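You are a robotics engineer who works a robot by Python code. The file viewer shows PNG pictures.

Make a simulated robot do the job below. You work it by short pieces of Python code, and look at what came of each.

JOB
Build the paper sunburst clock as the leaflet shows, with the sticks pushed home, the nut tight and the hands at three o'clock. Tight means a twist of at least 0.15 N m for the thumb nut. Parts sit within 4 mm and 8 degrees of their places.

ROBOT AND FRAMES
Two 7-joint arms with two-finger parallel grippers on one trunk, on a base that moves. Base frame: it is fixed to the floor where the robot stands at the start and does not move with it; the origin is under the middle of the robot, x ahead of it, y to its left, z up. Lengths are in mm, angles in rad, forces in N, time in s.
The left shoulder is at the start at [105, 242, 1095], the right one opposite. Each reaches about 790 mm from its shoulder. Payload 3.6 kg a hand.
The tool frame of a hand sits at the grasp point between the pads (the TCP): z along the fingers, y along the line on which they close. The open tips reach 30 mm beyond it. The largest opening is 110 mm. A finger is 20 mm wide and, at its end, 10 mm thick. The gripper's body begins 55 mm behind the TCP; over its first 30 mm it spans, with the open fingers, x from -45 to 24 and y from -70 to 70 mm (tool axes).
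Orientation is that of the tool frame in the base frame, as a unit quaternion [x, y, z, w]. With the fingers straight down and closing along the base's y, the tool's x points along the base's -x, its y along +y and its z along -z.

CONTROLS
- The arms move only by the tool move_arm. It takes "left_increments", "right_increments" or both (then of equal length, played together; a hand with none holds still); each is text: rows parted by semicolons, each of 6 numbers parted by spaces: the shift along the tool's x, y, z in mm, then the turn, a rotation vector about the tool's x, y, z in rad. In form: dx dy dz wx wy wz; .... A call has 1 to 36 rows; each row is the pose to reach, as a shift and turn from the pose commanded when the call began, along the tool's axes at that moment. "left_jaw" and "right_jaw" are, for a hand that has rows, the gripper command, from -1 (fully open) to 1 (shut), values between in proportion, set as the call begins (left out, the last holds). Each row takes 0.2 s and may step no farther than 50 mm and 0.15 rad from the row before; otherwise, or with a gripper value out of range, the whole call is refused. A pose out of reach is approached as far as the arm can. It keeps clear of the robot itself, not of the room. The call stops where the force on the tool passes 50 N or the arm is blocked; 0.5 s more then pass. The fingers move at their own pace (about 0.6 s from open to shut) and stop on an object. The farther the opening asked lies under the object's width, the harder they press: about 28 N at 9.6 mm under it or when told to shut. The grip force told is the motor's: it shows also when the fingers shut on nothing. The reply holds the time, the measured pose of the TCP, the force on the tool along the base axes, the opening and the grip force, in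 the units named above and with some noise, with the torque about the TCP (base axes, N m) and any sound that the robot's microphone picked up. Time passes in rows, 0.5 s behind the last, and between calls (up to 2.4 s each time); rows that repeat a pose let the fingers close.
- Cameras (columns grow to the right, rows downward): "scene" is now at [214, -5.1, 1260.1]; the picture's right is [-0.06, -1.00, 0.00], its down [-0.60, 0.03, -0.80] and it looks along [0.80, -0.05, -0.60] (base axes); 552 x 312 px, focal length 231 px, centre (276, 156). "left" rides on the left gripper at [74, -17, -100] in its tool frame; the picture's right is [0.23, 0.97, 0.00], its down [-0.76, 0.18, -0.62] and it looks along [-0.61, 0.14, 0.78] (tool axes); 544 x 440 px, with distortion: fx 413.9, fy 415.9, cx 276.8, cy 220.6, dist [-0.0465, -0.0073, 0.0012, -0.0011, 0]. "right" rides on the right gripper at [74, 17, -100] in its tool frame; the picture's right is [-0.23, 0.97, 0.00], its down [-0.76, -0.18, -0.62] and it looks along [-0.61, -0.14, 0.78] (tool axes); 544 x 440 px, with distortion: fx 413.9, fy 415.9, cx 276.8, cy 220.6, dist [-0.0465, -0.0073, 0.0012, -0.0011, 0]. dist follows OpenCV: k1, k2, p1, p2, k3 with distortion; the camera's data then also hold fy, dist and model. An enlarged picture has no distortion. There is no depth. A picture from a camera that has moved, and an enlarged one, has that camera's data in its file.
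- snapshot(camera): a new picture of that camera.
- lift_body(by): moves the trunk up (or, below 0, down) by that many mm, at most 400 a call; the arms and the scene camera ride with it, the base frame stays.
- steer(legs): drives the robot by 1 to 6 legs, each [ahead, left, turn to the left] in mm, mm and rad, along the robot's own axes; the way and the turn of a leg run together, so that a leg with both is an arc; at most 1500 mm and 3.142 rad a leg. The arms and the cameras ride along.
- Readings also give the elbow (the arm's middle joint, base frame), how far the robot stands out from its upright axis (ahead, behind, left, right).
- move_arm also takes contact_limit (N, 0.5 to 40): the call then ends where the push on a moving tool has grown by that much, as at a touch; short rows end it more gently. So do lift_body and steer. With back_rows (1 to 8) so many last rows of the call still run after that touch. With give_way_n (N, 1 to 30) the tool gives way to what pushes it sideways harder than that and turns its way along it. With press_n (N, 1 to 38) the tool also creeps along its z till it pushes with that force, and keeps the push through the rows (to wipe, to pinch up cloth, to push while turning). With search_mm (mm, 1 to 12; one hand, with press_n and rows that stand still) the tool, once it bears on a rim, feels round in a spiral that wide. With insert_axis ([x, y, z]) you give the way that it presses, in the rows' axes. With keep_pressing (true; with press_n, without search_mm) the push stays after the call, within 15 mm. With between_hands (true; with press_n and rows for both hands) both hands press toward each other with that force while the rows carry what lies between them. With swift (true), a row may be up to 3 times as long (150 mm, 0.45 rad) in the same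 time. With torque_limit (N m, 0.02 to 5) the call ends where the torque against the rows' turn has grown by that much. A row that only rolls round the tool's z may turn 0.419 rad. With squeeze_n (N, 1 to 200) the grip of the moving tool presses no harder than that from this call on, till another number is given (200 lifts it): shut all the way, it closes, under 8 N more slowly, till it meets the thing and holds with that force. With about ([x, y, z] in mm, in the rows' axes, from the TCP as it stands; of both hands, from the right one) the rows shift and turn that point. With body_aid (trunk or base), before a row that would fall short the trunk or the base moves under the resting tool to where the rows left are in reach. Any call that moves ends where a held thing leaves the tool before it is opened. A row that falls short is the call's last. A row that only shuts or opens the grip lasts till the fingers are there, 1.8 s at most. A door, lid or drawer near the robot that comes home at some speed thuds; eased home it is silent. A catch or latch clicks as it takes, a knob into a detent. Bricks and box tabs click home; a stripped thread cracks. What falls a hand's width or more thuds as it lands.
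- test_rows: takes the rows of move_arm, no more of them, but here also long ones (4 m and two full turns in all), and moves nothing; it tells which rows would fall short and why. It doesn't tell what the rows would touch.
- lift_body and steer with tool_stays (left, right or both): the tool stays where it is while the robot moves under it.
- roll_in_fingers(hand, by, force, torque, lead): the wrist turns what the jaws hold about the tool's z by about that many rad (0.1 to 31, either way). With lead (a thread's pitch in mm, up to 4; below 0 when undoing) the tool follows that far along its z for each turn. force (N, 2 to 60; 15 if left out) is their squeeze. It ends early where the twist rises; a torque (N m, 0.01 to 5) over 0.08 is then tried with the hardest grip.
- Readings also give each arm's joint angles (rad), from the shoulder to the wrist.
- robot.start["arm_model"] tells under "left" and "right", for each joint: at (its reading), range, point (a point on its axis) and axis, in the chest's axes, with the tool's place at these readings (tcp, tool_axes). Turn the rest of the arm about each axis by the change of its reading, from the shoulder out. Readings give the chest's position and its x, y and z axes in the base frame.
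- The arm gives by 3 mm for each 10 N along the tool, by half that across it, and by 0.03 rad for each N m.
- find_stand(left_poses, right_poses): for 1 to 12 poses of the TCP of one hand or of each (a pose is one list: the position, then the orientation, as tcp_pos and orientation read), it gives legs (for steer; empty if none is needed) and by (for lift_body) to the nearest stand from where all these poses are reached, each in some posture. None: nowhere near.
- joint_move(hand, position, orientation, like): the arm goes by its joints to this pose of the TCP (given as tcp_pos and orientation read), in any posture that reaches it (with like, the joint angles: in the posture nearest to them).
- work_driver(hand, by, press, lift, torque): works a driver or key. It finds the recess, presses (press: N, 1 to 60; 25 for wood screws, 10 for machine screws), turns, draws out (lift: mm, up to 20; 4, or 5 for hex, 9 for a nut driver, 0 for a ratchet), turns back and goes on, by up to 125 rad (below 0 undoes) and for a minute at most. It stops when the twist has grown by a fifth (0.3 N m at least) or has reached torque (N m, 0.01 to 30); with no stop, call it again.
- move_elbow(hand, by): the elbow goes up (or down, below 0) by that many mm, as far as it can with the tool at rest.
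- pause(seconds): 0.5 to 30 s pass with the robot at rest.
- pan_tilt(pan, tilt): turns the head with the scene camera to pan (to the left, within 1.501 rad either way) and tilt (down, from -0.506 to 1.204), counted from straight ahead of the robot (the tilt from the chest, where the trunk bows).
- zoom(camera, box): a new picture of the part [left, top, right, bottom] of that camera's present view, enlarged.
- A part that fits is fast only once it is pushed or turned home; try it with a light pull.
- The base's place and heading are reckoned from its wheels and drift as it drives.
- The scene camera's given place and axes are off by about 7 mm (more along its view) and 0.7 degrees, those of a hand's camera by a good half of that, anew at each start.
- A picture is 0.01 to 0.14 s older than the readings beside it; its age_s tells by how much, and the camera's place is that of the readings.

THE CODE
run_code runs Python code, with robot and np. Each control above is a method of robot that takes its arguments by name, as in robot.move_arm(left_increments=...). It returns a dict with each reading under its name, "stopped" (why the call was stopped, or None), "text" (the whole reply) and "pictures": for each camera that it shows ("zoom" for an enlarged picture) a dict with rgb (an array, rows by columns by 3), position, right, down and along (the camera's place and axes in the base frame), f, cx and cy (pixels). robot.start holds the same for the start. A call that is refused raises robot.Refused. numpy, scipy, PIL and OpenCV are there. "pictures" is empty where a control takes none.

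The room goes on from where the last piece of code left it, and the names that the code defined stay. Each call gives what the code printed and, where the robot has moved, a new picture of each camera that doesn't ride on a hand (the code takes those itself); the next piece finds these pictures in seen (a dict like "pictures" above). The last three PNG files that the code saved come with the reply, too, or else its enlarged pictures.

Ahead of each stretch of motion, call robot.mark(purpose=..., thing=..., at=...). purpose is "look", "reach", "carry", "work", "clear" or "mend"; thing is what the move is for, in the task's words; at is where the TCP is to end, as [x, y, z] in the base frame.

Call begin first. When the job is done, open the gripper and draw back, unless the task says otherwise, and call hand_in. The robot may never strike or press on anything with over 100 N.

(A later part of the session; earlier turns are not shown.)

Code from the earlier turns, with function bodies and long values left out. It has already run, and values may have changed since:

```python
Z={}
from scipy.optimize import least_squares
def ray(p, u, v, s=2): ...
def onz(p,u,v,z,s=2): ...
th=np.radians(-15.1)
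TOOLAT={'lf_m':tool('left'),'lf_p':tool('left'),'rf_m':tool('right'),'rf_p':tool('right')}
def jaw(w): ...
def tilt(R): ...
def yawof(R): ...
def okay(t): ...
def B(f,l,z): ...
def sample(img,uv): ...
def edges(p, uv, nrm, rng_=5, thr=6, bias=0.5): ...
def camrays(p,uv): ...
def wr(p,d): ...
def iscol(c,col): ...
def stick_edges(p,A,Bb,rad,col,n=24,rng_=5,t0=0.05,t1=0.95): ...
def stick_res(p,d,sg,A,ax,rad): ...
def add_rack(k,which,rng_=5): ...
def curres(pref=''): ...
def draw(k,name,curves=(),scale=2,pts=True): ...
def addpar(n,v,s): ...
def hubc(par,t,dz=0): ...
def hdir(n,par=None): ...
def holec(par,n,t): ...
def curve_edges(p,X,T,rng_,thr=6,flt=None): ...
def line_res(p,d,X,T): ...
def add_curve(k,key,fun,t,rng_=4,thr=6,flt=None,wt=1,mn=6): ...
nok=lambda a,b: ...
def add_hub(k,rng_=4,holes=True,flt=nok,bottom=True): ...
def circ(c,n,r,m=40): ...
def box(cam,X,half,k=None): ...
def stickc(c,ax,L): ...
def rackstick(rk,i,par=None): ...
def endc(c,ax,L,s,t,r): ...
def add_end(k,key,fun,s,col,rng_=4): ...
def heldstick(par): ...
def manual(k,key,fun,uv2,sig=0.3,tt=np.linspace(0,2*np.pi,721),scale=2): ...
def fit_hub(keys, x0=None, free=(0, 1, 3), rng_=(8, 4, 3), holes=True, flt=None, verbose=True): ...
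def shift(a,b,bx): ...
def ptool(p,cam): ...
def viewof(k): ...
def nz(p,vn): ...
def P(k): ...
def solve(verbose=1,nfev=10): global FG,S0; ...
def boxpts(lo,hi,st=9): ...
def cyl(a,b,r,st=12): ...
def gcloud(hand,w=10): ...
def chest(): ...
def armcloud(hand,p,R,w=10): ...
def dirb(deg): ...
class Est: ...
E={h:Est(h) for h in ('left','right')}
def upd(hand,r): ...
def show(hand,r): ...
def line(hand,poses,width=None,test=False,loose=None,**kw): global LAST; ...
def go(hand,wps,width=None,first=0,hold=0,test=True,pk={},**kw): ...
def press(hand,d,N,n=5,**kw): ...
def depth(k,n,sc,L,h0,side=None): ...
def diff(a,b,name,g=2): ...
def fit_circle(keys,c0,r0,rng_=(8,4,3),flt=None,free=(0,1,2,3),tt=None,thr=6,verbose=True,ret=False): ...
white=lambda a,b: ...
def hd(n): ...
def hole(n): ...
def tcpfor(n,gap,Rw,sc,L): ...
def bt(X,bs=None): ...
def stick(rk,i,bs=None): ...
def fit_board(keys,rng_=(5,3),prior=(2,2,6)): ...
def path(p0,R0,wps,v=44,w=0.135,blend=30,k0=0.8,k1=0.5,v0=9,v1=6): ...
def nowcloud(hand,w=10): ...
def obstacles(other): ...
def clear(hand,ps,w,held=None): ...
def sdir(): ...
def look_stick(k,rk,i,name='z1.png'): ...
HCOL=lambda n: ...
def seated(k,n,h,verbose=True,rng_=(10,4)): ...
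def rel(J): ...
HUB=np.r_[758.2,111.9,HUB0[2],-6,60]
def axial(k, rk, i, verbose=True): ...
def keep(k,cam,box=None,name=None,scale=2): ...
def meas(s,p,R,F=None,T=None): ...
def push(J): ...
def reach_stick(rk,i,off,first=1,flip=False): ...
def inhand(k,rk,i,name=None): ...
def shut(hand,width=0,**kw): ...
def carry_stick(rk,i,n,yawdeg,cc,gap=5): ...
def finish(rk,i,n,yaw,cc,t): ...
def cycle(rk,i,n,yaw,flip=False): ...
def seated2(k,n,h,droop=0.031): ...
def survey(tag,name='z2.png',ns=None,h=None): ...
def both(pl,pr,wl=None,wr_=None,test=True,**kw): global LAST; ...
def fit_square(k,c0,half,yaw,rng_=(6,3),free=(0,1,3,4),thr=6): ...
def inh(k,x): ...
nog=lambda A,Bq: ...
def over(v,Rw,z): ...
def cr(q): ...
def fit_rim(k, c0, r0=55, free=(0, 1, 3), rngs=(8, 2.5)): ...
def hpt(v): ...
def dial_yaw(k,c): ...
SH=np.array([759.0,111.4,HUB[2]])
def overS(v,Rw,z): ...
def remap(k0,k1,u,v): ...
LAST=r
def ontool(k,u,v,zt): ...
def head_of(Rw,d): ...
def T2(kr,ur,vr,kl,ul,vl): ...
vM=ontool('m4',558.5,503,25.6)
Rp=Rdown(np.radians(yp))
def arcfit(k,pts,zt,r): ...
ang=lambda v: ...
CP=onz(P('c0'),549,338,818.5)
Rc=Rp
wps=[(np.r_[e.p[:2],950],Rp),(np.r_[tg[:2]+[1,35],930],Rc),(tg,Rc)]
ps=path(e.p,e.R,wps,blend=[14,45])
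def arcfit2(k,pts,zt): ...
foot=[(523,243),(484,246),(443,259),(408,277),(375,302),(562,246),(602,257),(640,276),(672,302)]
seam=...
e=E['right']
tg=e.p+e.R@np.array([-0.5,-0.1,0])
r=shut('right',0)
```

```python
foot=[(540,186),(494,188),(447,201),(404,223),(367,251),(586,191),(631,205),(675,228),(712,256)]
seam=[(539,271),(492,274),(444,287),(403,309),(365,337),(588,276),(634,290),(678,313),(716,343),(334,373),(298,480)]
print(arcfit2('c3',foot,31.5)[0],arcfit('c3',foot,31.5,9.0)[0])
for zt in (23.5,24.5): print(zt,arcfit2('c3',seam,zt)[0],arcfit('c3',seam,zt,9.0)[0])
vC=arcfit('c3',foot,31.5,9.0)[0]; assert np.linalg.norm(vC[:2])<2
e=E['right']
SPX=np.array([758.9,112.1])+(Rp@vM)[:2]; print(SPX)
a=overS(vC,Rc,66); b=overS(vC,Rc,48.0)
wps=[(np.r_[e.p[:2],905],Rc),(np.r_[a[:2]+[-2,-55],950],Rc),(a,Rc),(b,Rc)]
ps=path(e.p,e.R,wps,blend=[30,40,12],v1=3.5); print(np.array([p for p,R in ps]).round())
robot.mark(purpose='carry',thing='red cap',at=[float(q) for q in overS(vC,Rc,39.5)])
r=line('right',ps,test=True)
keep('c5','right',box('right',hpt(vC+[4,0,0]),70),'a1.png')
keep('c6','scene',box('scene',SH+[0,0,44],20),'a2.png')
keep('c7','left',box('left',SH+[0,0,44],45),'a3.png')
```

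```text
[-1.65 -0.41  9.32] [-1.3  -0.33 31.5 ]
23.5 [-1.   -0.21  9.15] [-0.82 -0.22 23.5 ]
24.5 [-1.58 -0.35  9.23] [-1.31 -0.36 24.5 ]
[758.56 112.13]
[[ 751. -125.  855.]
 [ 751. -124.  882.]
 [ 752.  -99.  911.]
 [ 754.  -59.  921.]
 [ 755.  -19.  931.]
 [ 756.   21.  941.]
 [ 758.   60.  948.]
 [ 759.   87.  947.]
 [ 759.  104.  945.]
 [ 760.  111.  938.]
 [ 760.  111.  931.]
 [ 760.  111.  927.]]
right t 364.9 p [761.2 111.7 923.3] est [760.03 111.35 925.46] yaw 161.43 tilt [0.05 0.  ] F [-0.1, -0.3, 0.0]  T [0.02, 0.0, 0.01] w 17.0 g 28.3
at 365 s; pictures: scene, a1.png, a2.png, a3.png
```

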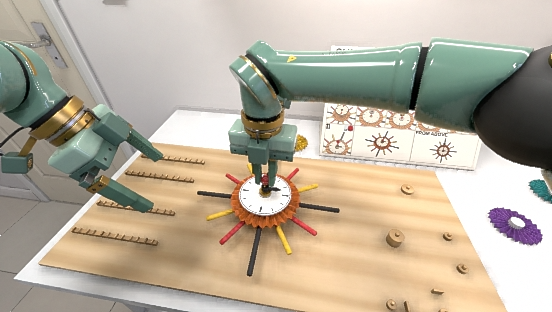

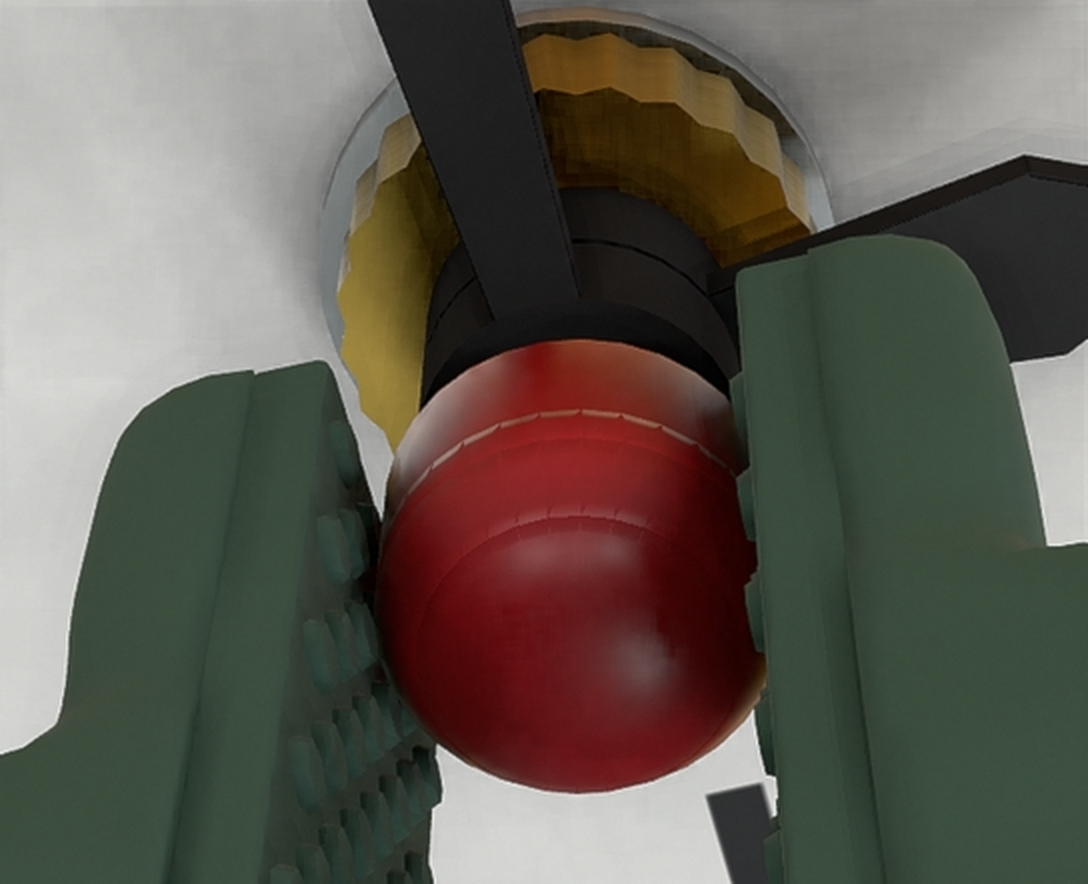

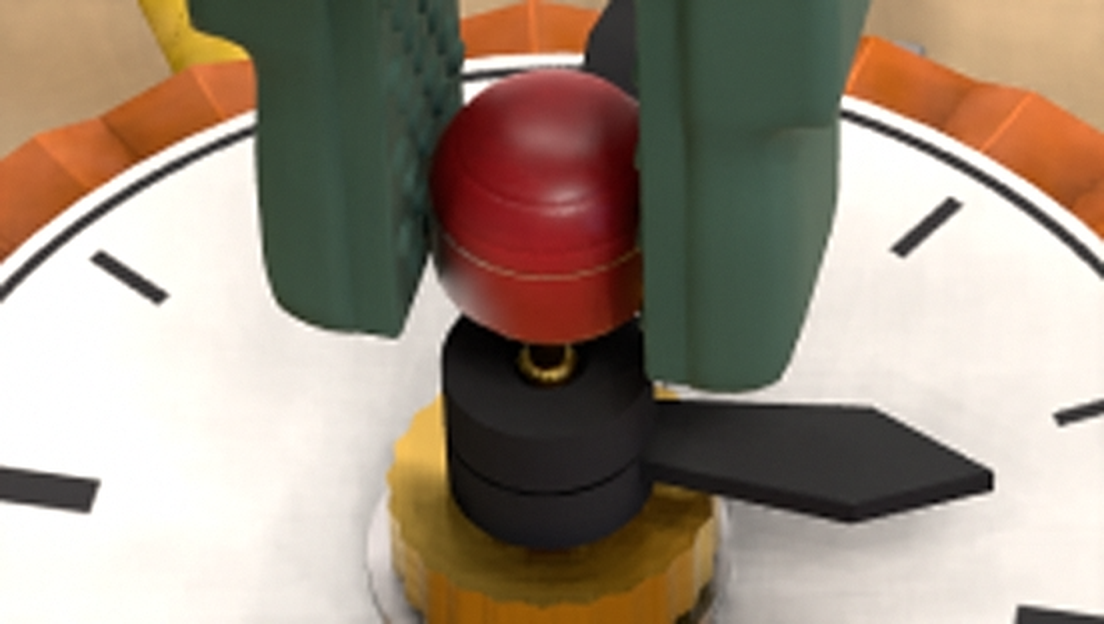

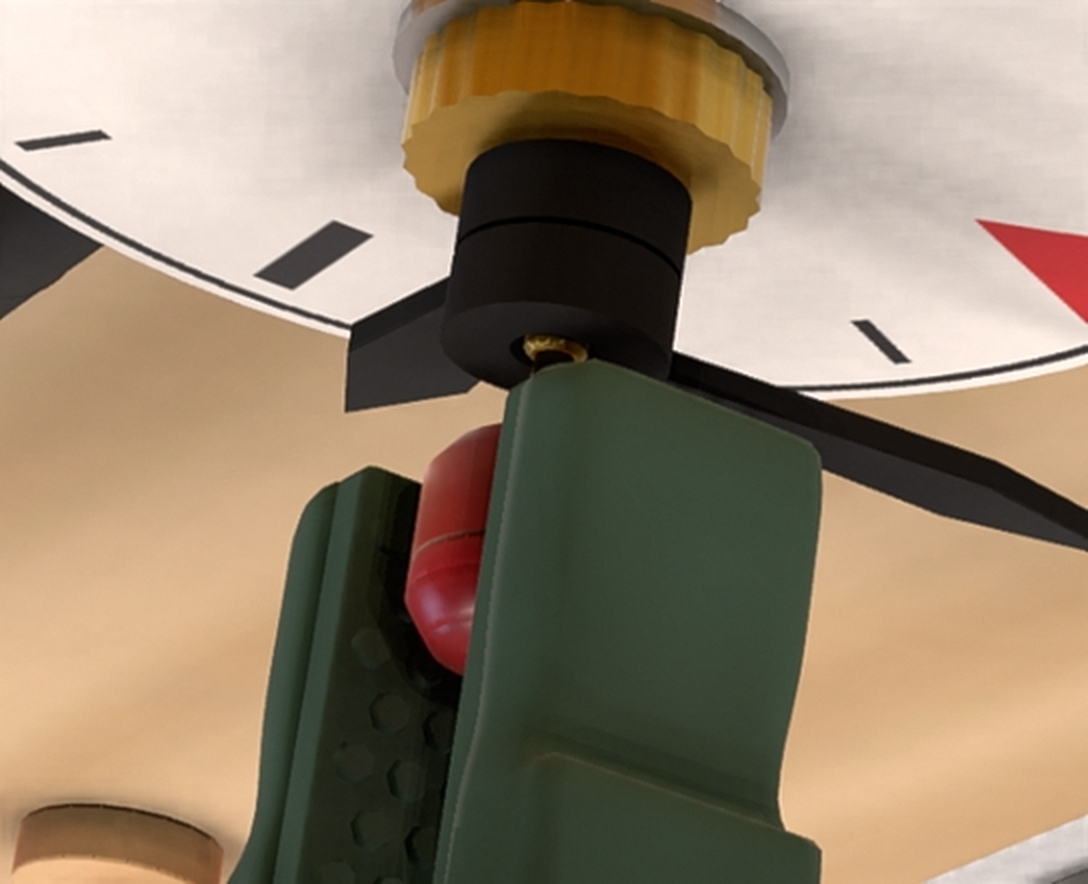

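```python
def sil(k,u0,v0,u1,v1,half=9,ch=None,n=15):
    # sub-pixel edge points near the line, in 2x pixel coordinates
    im=Z[k]['rgb'].astype(float); out=[]
    for s in np.linspace(0,1,n):
        u=u0+(u1-u0)*s; v=v0+(v1-v0)*s; us=u+np.arange(-half,half+0.01,0.25)
        pr=sample(im,np.c_[(us+0.5)/2-0.5,np.full(len(us),(v+0.5)/2-0.5)])
        g=np.linalg.norm(pr[4:]-pr[:-4],axis=1); j=np.argmax(g); w=np.where(np.abs(np.arange(len(g))-j)<=8,g**3,0)
        out.append(((us[2:-2]*w).sum()/w.sum(),v))
    return np.array(out)
def lat(k,pts,Rr,ax=np.array([758.6,112.0])):
    p=P(k); o=ray(p,*pts[0])[0]; a=ax-o[:2]; D=np.linalg.norm(a); a/=D; nrm=np.array([-a[1],a[0]])
    s=np.array([D*(ray(p,u,v)[1][:2]@nrm)/np.linalg.norm(ray(p,u,v)[1][:2]) for u,v in pts]); m=np.median(s)
    return m-np.sign(m)*Rr,s.std(),nrm,m
for nm,k,l,Rr in [('L cap','c7',(428,468,415,535),9),('L boss','c7',(466,180,444,305),8),('L bossR','c7',(691,215,673,340),8),('S cap','c6',(431,205,435,255),9),('S bossL','c6',(443,365,448,480),8),('S bossR','c6',(654,355,654,395),8),('R cap','c5',(385,520,378,590),9),('R boss','c5',(428,320,422,385),8)]:
    pts=sil(k,*l,half=7); print(nm,lat(k,pts,Rr))
```

```text
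L cap (np.float64(1.4733450643263728), np.float64(0.10580249004074768), array([0.98, 0.18]), np.float64(-7.526654935673627))
L boss (np.float64(0.09774981145415929), np.float64(0.11015319405440696), array([0.98, 0.18]), np.float64(-7.902250188545841))
L bossR (np.float64(0.06970273263283389), np.float64(0.022929070128658354), array([0.98, 0.18]), np.float64(8.069702732632834))
S cap (np.float64(-0.970445378563074), np.float64(0.21526322698527411), array([0.05, 1.  ]), np.float64(8.029554621436926))
S bossL (np.float64(-0.0776667287552808), np.float64(0.04040482586307544), array([0.05, 1.  ]), np.float64(7.922333271244719))
S bossR (np.float64(0.35281672270137765), np.float64(0.160608215803483), array([0.05, 1.  ]), np.float64(-7.647183277298622))
R cap (np.float64(0.23941244277829377), np.float64(0.03389562765361006), array([-0.54, -0.84]), np.float64(-8.760587557221706))
R boss (np.float64(0.4762108485414389), np.float64(0.016642217331170366), array([-0.54, -0.84]), np.float64(-7.523789151458561))
at 365 s; pictures: none, as the robot has not moved
```

```python
t,R=TOOLAT['c5']
def cf(zt,r0,c0,angs,rng):
    x=fit_circle(['c5'],t+R@np.r_[c0,zt],r0,rng_=rng,thr=2,free=(0,1),tt=lambda p,x:np.radians(angs),verbose=False); return x
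xc=cf(31.5,9.05,vC[:2],np.linspace(-85,15,50),(6,3)); vc=R.T@(xc[:3]-t); print('cap',vc)
cur=[circ(xc[:3],[0,0,1],xc[3])]
for zt in (38,39,40,41):
    c0=arcfit('c5',[(430,378),(494,319),(580,297),(640,305)],zt,8.0)[0]
    xb=cf(zt,8.0,c0[:2],np.r_[np.linspace(-85,-35,30),np.linspace(5,40,20)],(4,2)); d_=xb[:3]-xc[:3]; print(zt,c0,d_,'left check',d_[:2]@[0.98,0.18])
cur.append(circ(xb[:3],[0,0,1],8))
draw('c5','a1.png',cur,pts=False)
```

```text
cap [-1.34 -0.29 31.5 ]
38 [-1.34 -0.31 38.  ] [-0.13  0.03 -6.5 ] left check -0.12089087429465878
39 [-1.8  -0.44 39.  ] [-0.52  0.29 -7.5 ] left check -0.45477132063202874
40 [-2.26 -0.57 40.  ] [-0.91  0.54 -8.5 ] left check -0.7894842127138642
41 [-2.72 -0.71 41.  ] [-1.3  0.8 -9.5] left check -1.1250979317582188
at 365 s; pictures: a1.png
```

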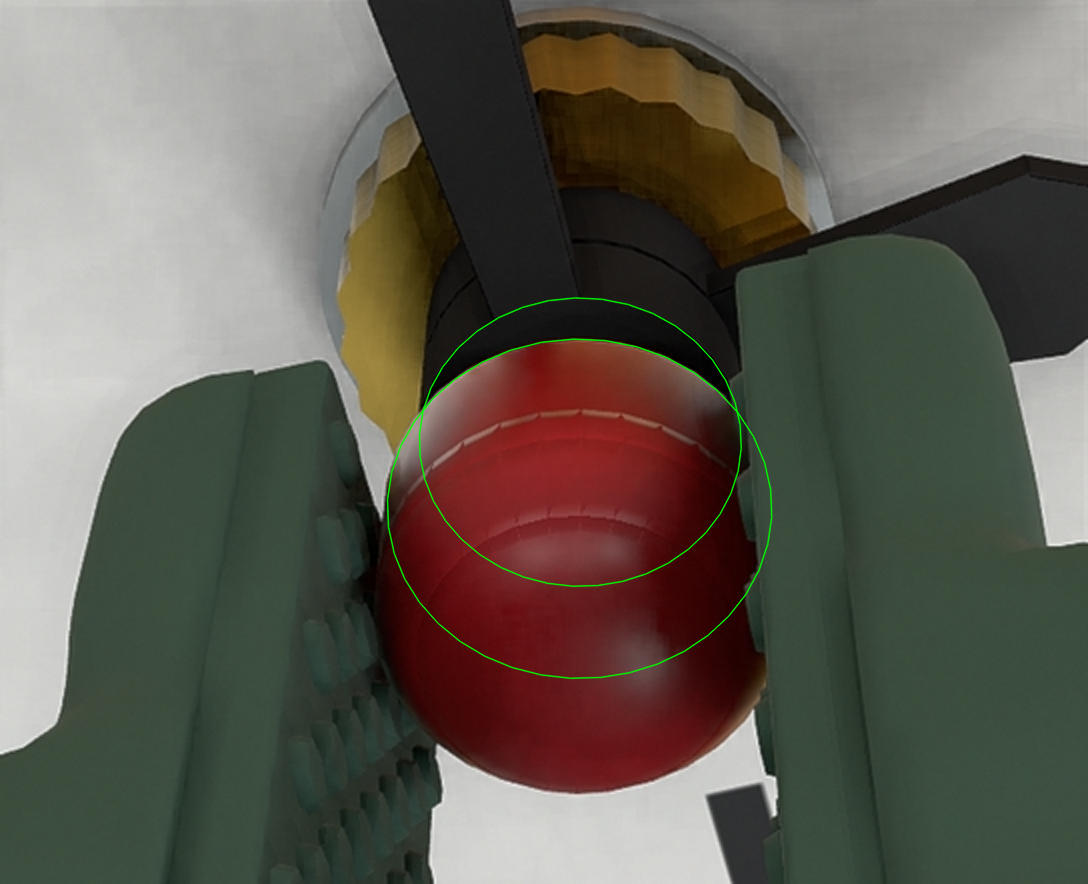

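```python
e=E['right']; p0=e.p.copy(); xy=p0[:2]+np.array([-1.35,0.7])
robot.mark(purpose='work',thing='red cap',at=[float(xy[0]),float(xy[1]),float(p0[2]-9.3)])
ps=[(np.r_[xy,p0[2]-d_],Rc) for d_ in (0.5,1.8,3.2,4.5,5.8,7.1,8.4,9.7,11)]
r=line('right',ps,contact_limit=3)
bR=box('right',hpt(vC+[4,0,0]),70); bS=box('scene',SH+[0,0,44],20); bL=box('left',SH+[0,0,44],45)
keep('c5','right',bR,'a1.png')
keep('c6','scene',bS,'a2.png')
keep('c7','left',bL,'a3.png')
```

```text
right t 367.4 p [759.3 111.8 918.3] est [758.57 111.81 918.14] yaw 161.43 tilt [0.02 0.01] F [0.5, -0.5, -1.1]  T [-0.01, 0.03, -0.03] w 17.0 g 28.6
    ['heard: snap', "stopped in row 9 (right hand): the force on the tool changed by as much as was asked; the commanded pose now lies on the row's line, as far along as the tool got"]
at 367 s; pictures: scene, a1.png, a2.png, a3.png
```

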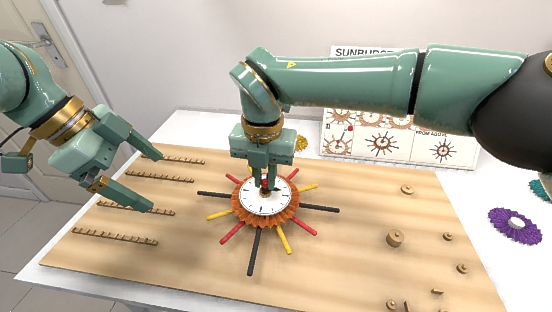

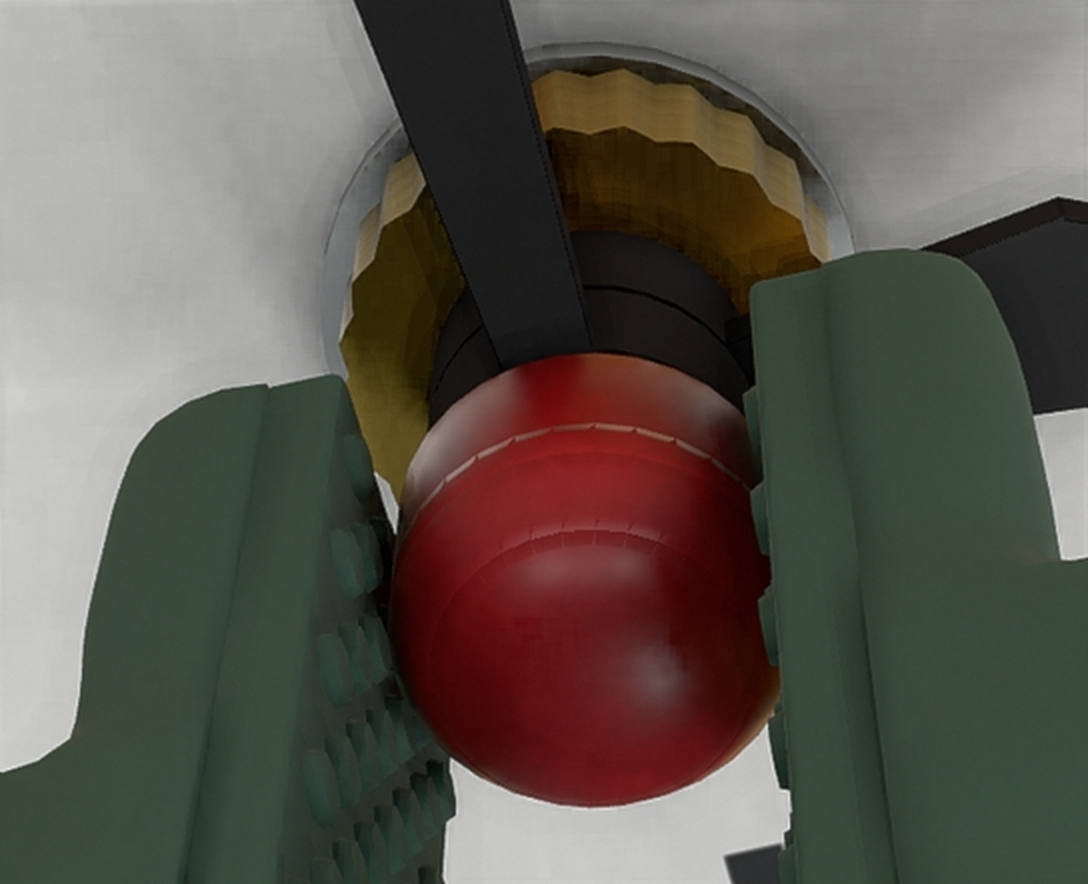

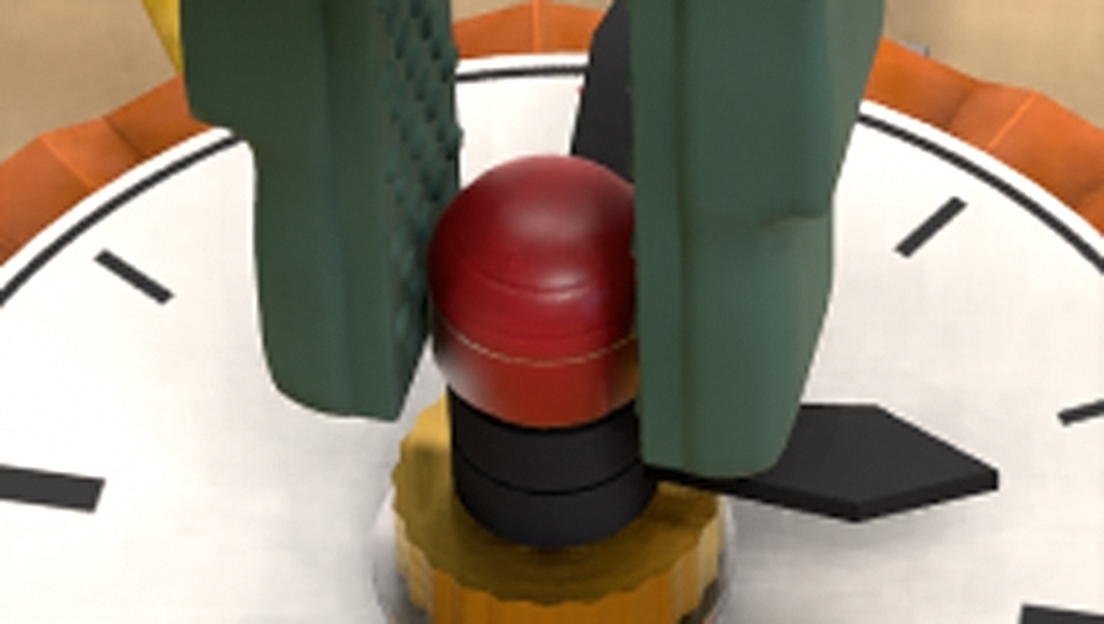

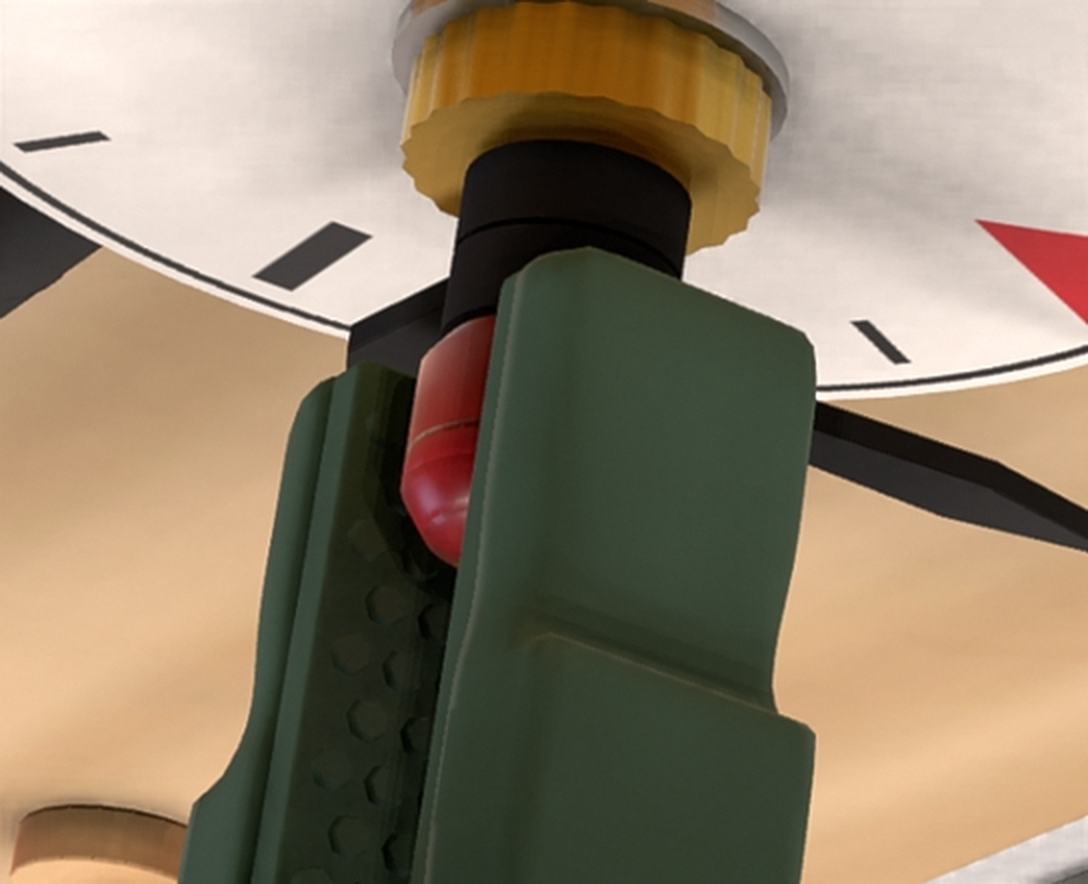

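```python
r=press('right',[0,0,-1],6,n=4)
keep('c8','left',bL,'a1.png')
e=E['right']; p0=e.p.copy(); dz=r['right_force'][2]*0.33+0.9
r=line('right',[(p0+[0,0,d_],Rc) for d_ in (dz/2,dz,dz,dz)])
keep('c9','left',bL,'a2.png')
```

```text
right t 368.4 p [759.2 111.9 918.2] est [758.63 111.76 916.33] yaw 161.42 tilt [0.02 0.01] F [-1.6, -0.3, 5.5] [0.54, -0.73, 5.56] T [-0.02, 0.11, 0.01] w 17.0 g 28.1
right t 369.3 p [759.5 112.1 918.3] est [758.76 111.81 918.38] yaw 161.51 tilt [-0.03  0.03] F [-1.0, 0.2, -0.7] [-0.09, -0.24, 0.45] T [0.03, 0.0, 0.02] w 17.0 g 27.6
at 369 s; pictures: scene, a1.png, a2.png
```

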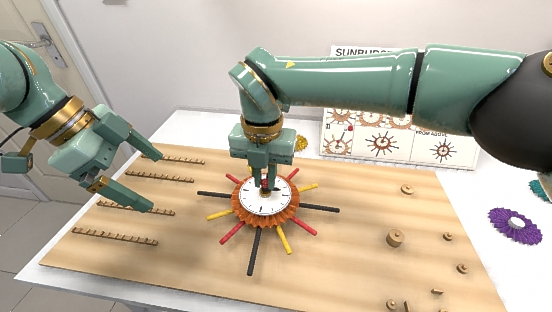

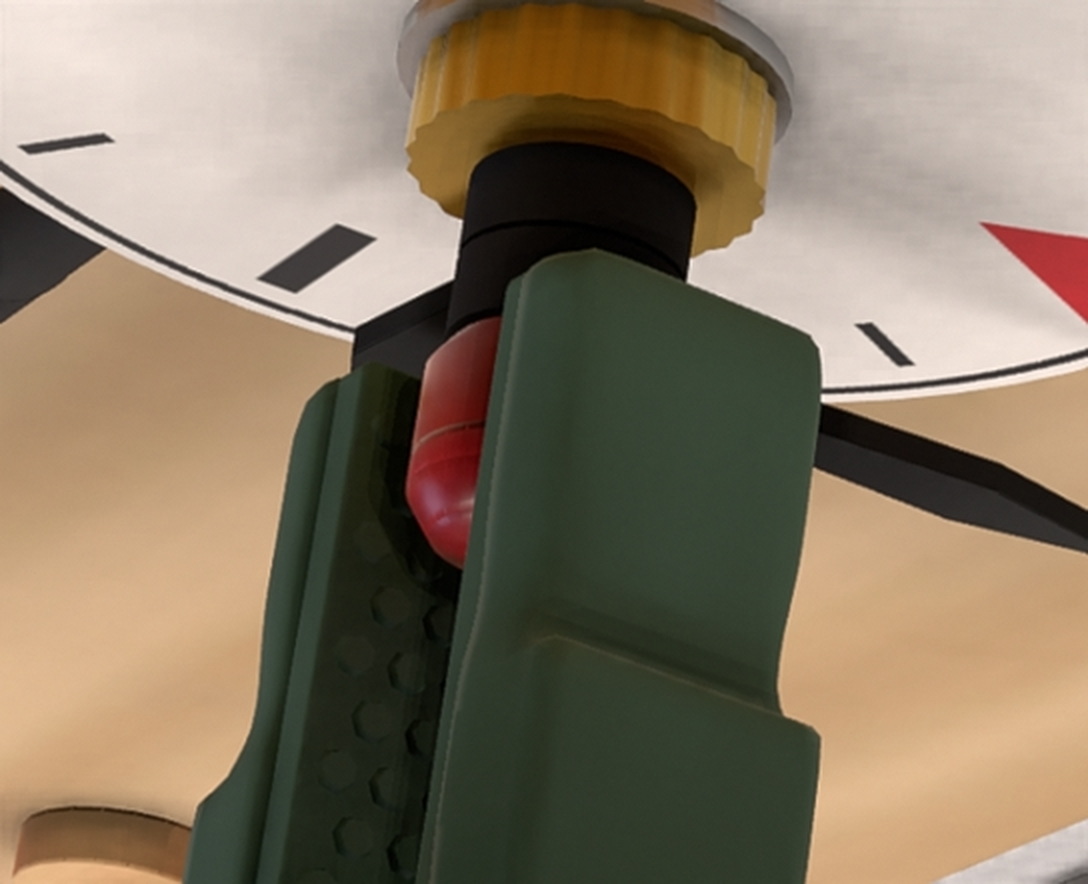

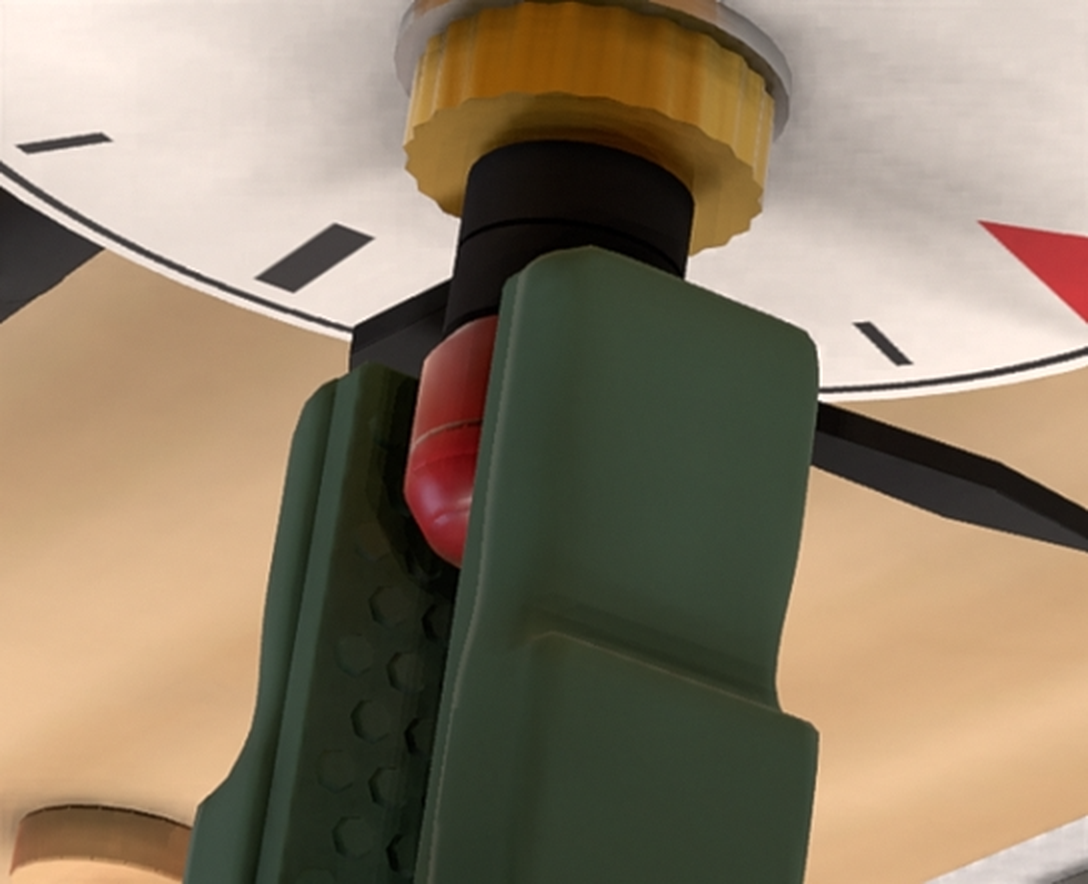

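```python
e=E['right']; p0=e.p.copy()
r=line('right',[(p0+[0,0,1.3],Rc)]*4)
keep('c9','left',bL,'a2.png')
```

```text
right t 370.2 p [758.7 112.  918. ] est [758.76 111.76 919.61] yaw 161.49 tilt [-0.03  0.01] F [-0.3, -0.5, -2.8] [0.03, 0.13, -2.25] T [-0.03, -0.01, 0.0] w 17.0 g 28.0
at 370 s; pictures: scene, a2.png
```

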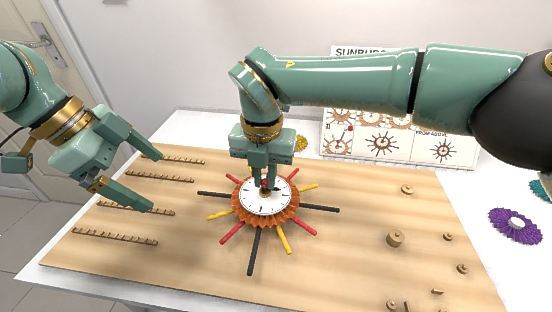

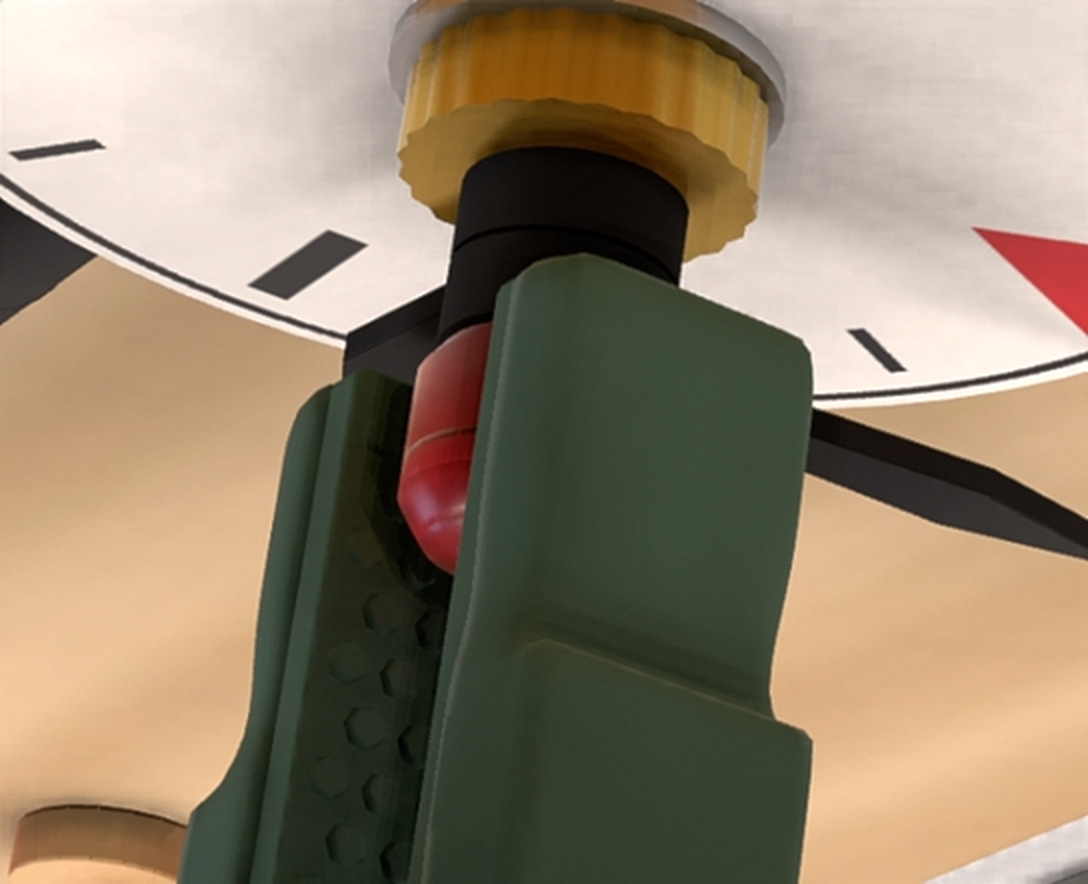

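```python
e=E['right']; p0=e.p.copy()
fin=np.array([670.,-150.,1000.])
robot.mark(purpose='clear',thing='red cap',at=[float(a) for a in fin])
r=line('right',[(p0-[0,0,1.4],Rc)])
r=shut('right',45); assert r['right_grip_width']>30
wps=[(np.r_[e.p[:2],985],Rc),(fin,Rc)]
r=go('right',wps,width=110,pk=dict(blend=25))
keep('s1','scene',[210,160,324,224],'a1.png')
keep('c9','left',box('left',SH+[0,0,36],60),'a2.png')
survey('vA','a3.png',None,HUB.copy())
```

```text
right t 370.7 p [758.5 112.2 917.6] est [758.61 111.79 918.25] yaw 161.50 tilt [-0.03 -0.  ] F [0.3, -1.1, -1.6]  T [0.03, 0.0, -0.02] w 17.0 g 28.3
right t 371.4 p [758.7 112.6 917.6] est [758.55 111.9  918.28] yaw 161.53 tilt [-0.06  0.  ] F [0.7, 0.4, 0.2] [0.43, -0.13, -0.24] T [0.01, -0.02, 0.02] w 44.9 g 0.2
right t 374.1 p [ 670.5 -149.7  999.4] est [ 670.34 -150.23  999.81] yaw 161.52 tilt [-0.07  0.03] F [-0.3, 0.2, 0.7]  T [0.02, 0.03, 0.0] w 109.6 g 0.2
0 depth 25.9 swing 2.3 | 1 depth 25.9 swing 2.5 | 2 depth 26.0 swing -0.3 | 3 depth 25.7 swing -0.6 | 4 depth 25.8 swing -0.2 | 5 depth 25.7 swing 0.7 | 6 depth 25.8 swing 0.6 | 7 depth 25.8 swing -1.3 | 8 depth 25.8 swing -0.9 | 9 depth 25.8 swing -0.6 | 10 depth 26.0 swing -1.1 | 11 depth 26.0 swing 2.2 |
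at 374 s; pictures: scene, a1.png, a2.png, a3.png
```

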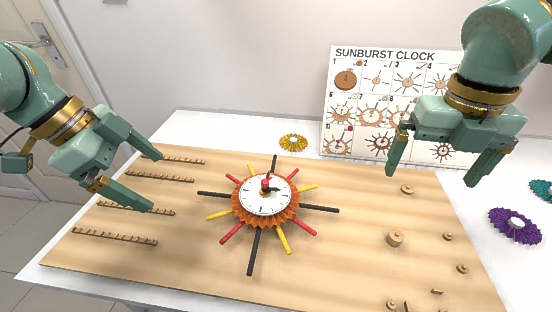

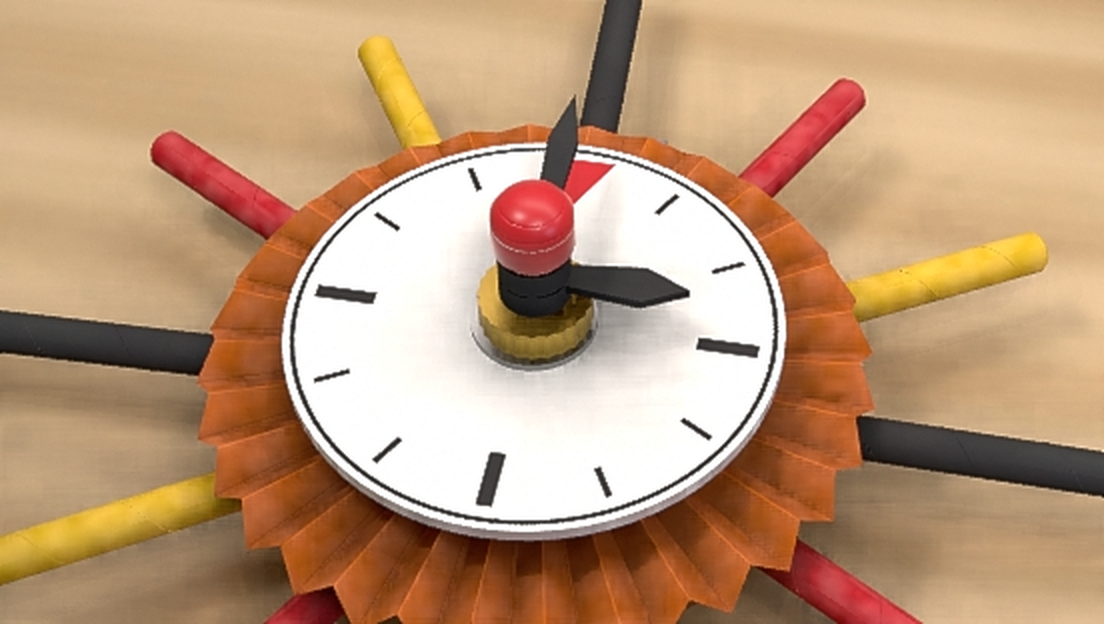

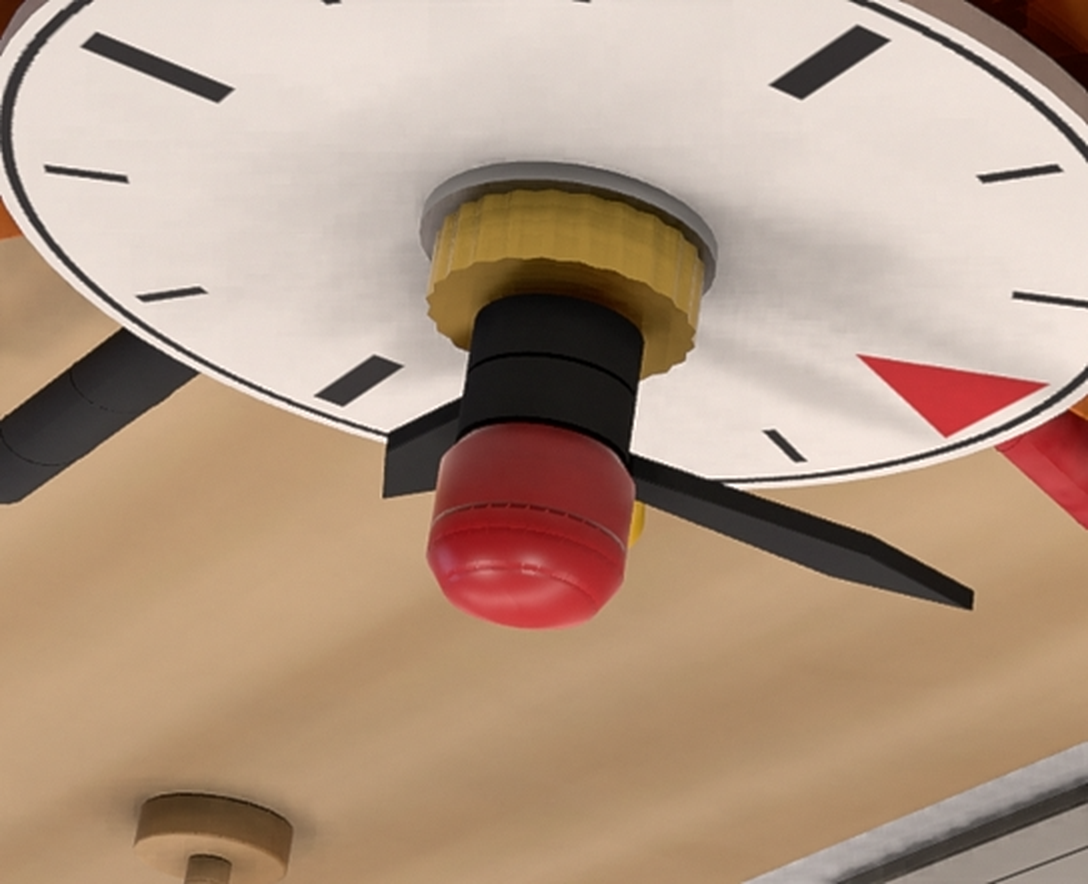

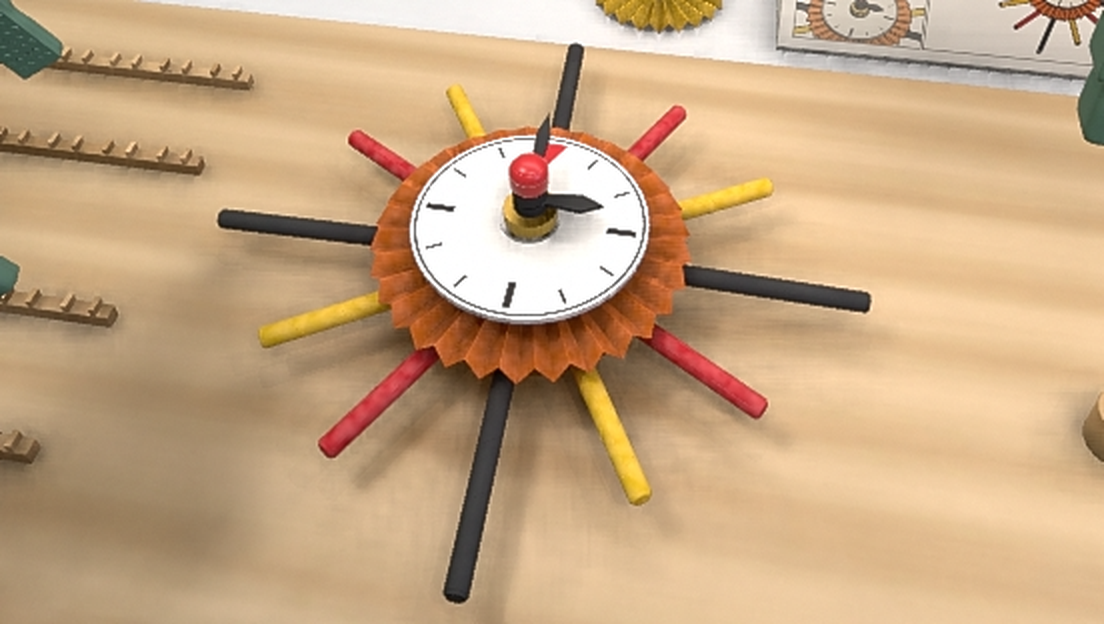

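```python
p=P('s1'); c=fit_rim('s1',SH+[0,0,16.5],free=(0,1)); print('dial',dial_yaw('s1',c[:3]))
for nm,u,v,h in (('hour',690,291,32.8),('minute',575,96,39.2)):
    dd=onz(p,u,v,847.5+h)-c[:3]; print(nm,np.linalg.norm(dd[:2]).round(1),np.degrees(np.arctan2(dd[1],dd[0])-th).round(1))
keep('lf','scene',[318,112,418,169],'a1.png')
keep('lf2','scene',[400,112,500,169],'a2.png')
keep('rr','right',None,'a3.png')
print(LAST['left_tcp_pos'],LAST['left_grip_width'],LAST['right_grip_width'])
```

```text
rim [758.54 112.14 863.99  55.  ] n 176 med 0.22
dial [ 2.13 -1.73 -2.08 -1.53]
hour 34.1 -91.0
minute 48.4 -1.0
[734.6, 318.5, 975.4] 109.9 109.6
at 374 s; pictures: a1.png, a2.png, a3.png
```

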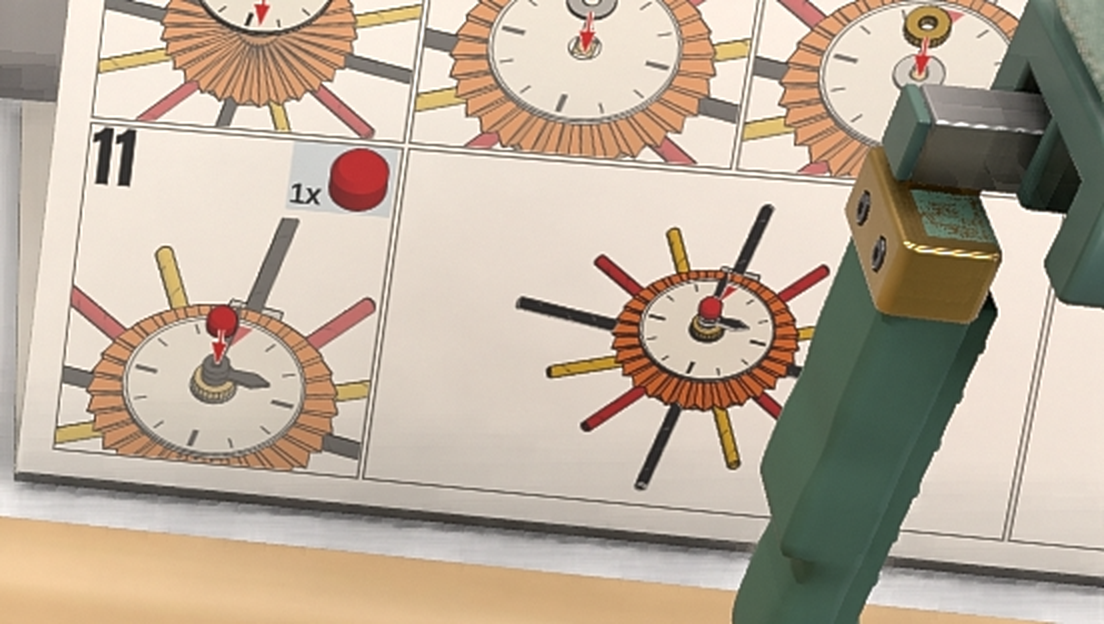

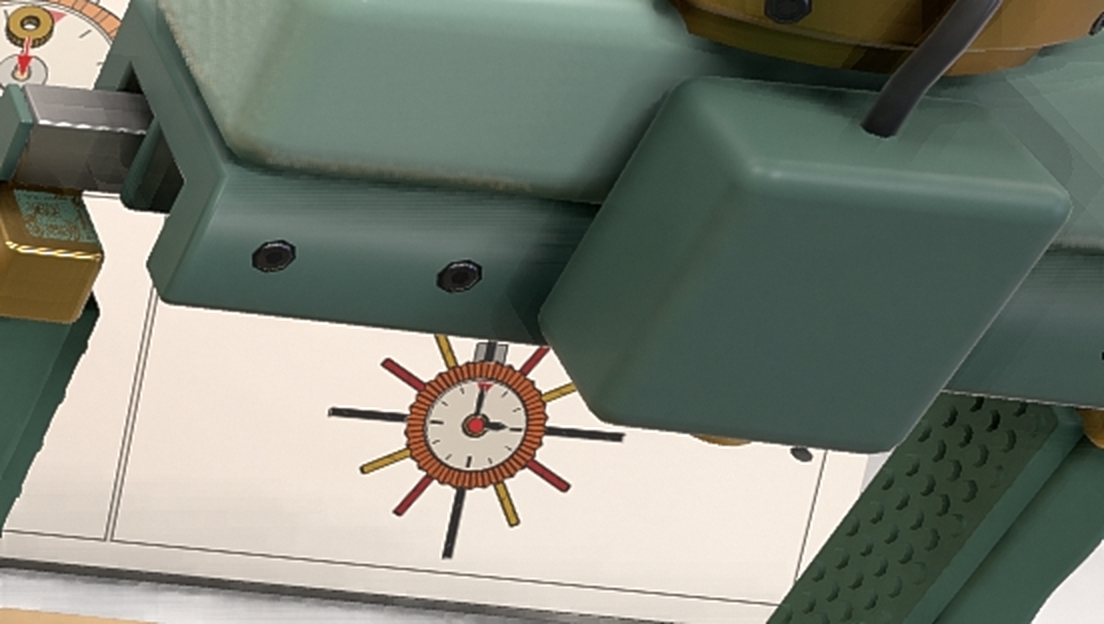

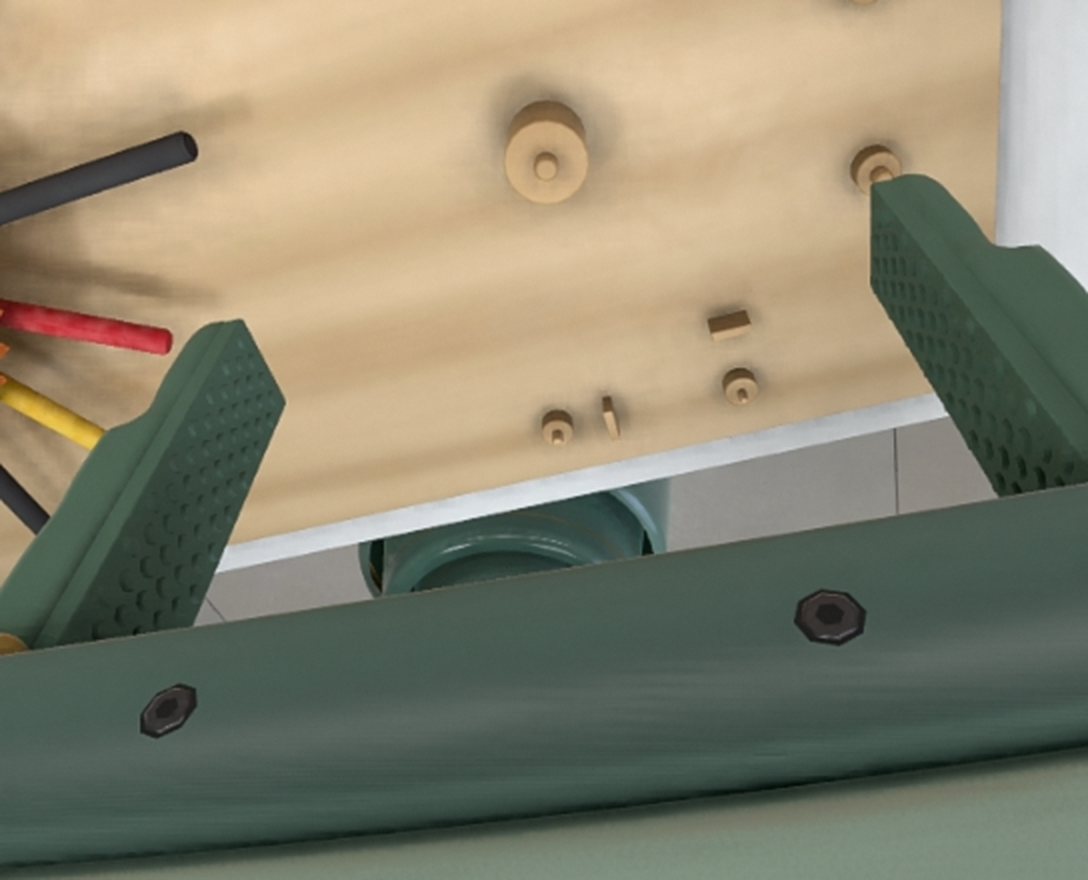

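Request:
hand_in()

```text
Handed in.
```

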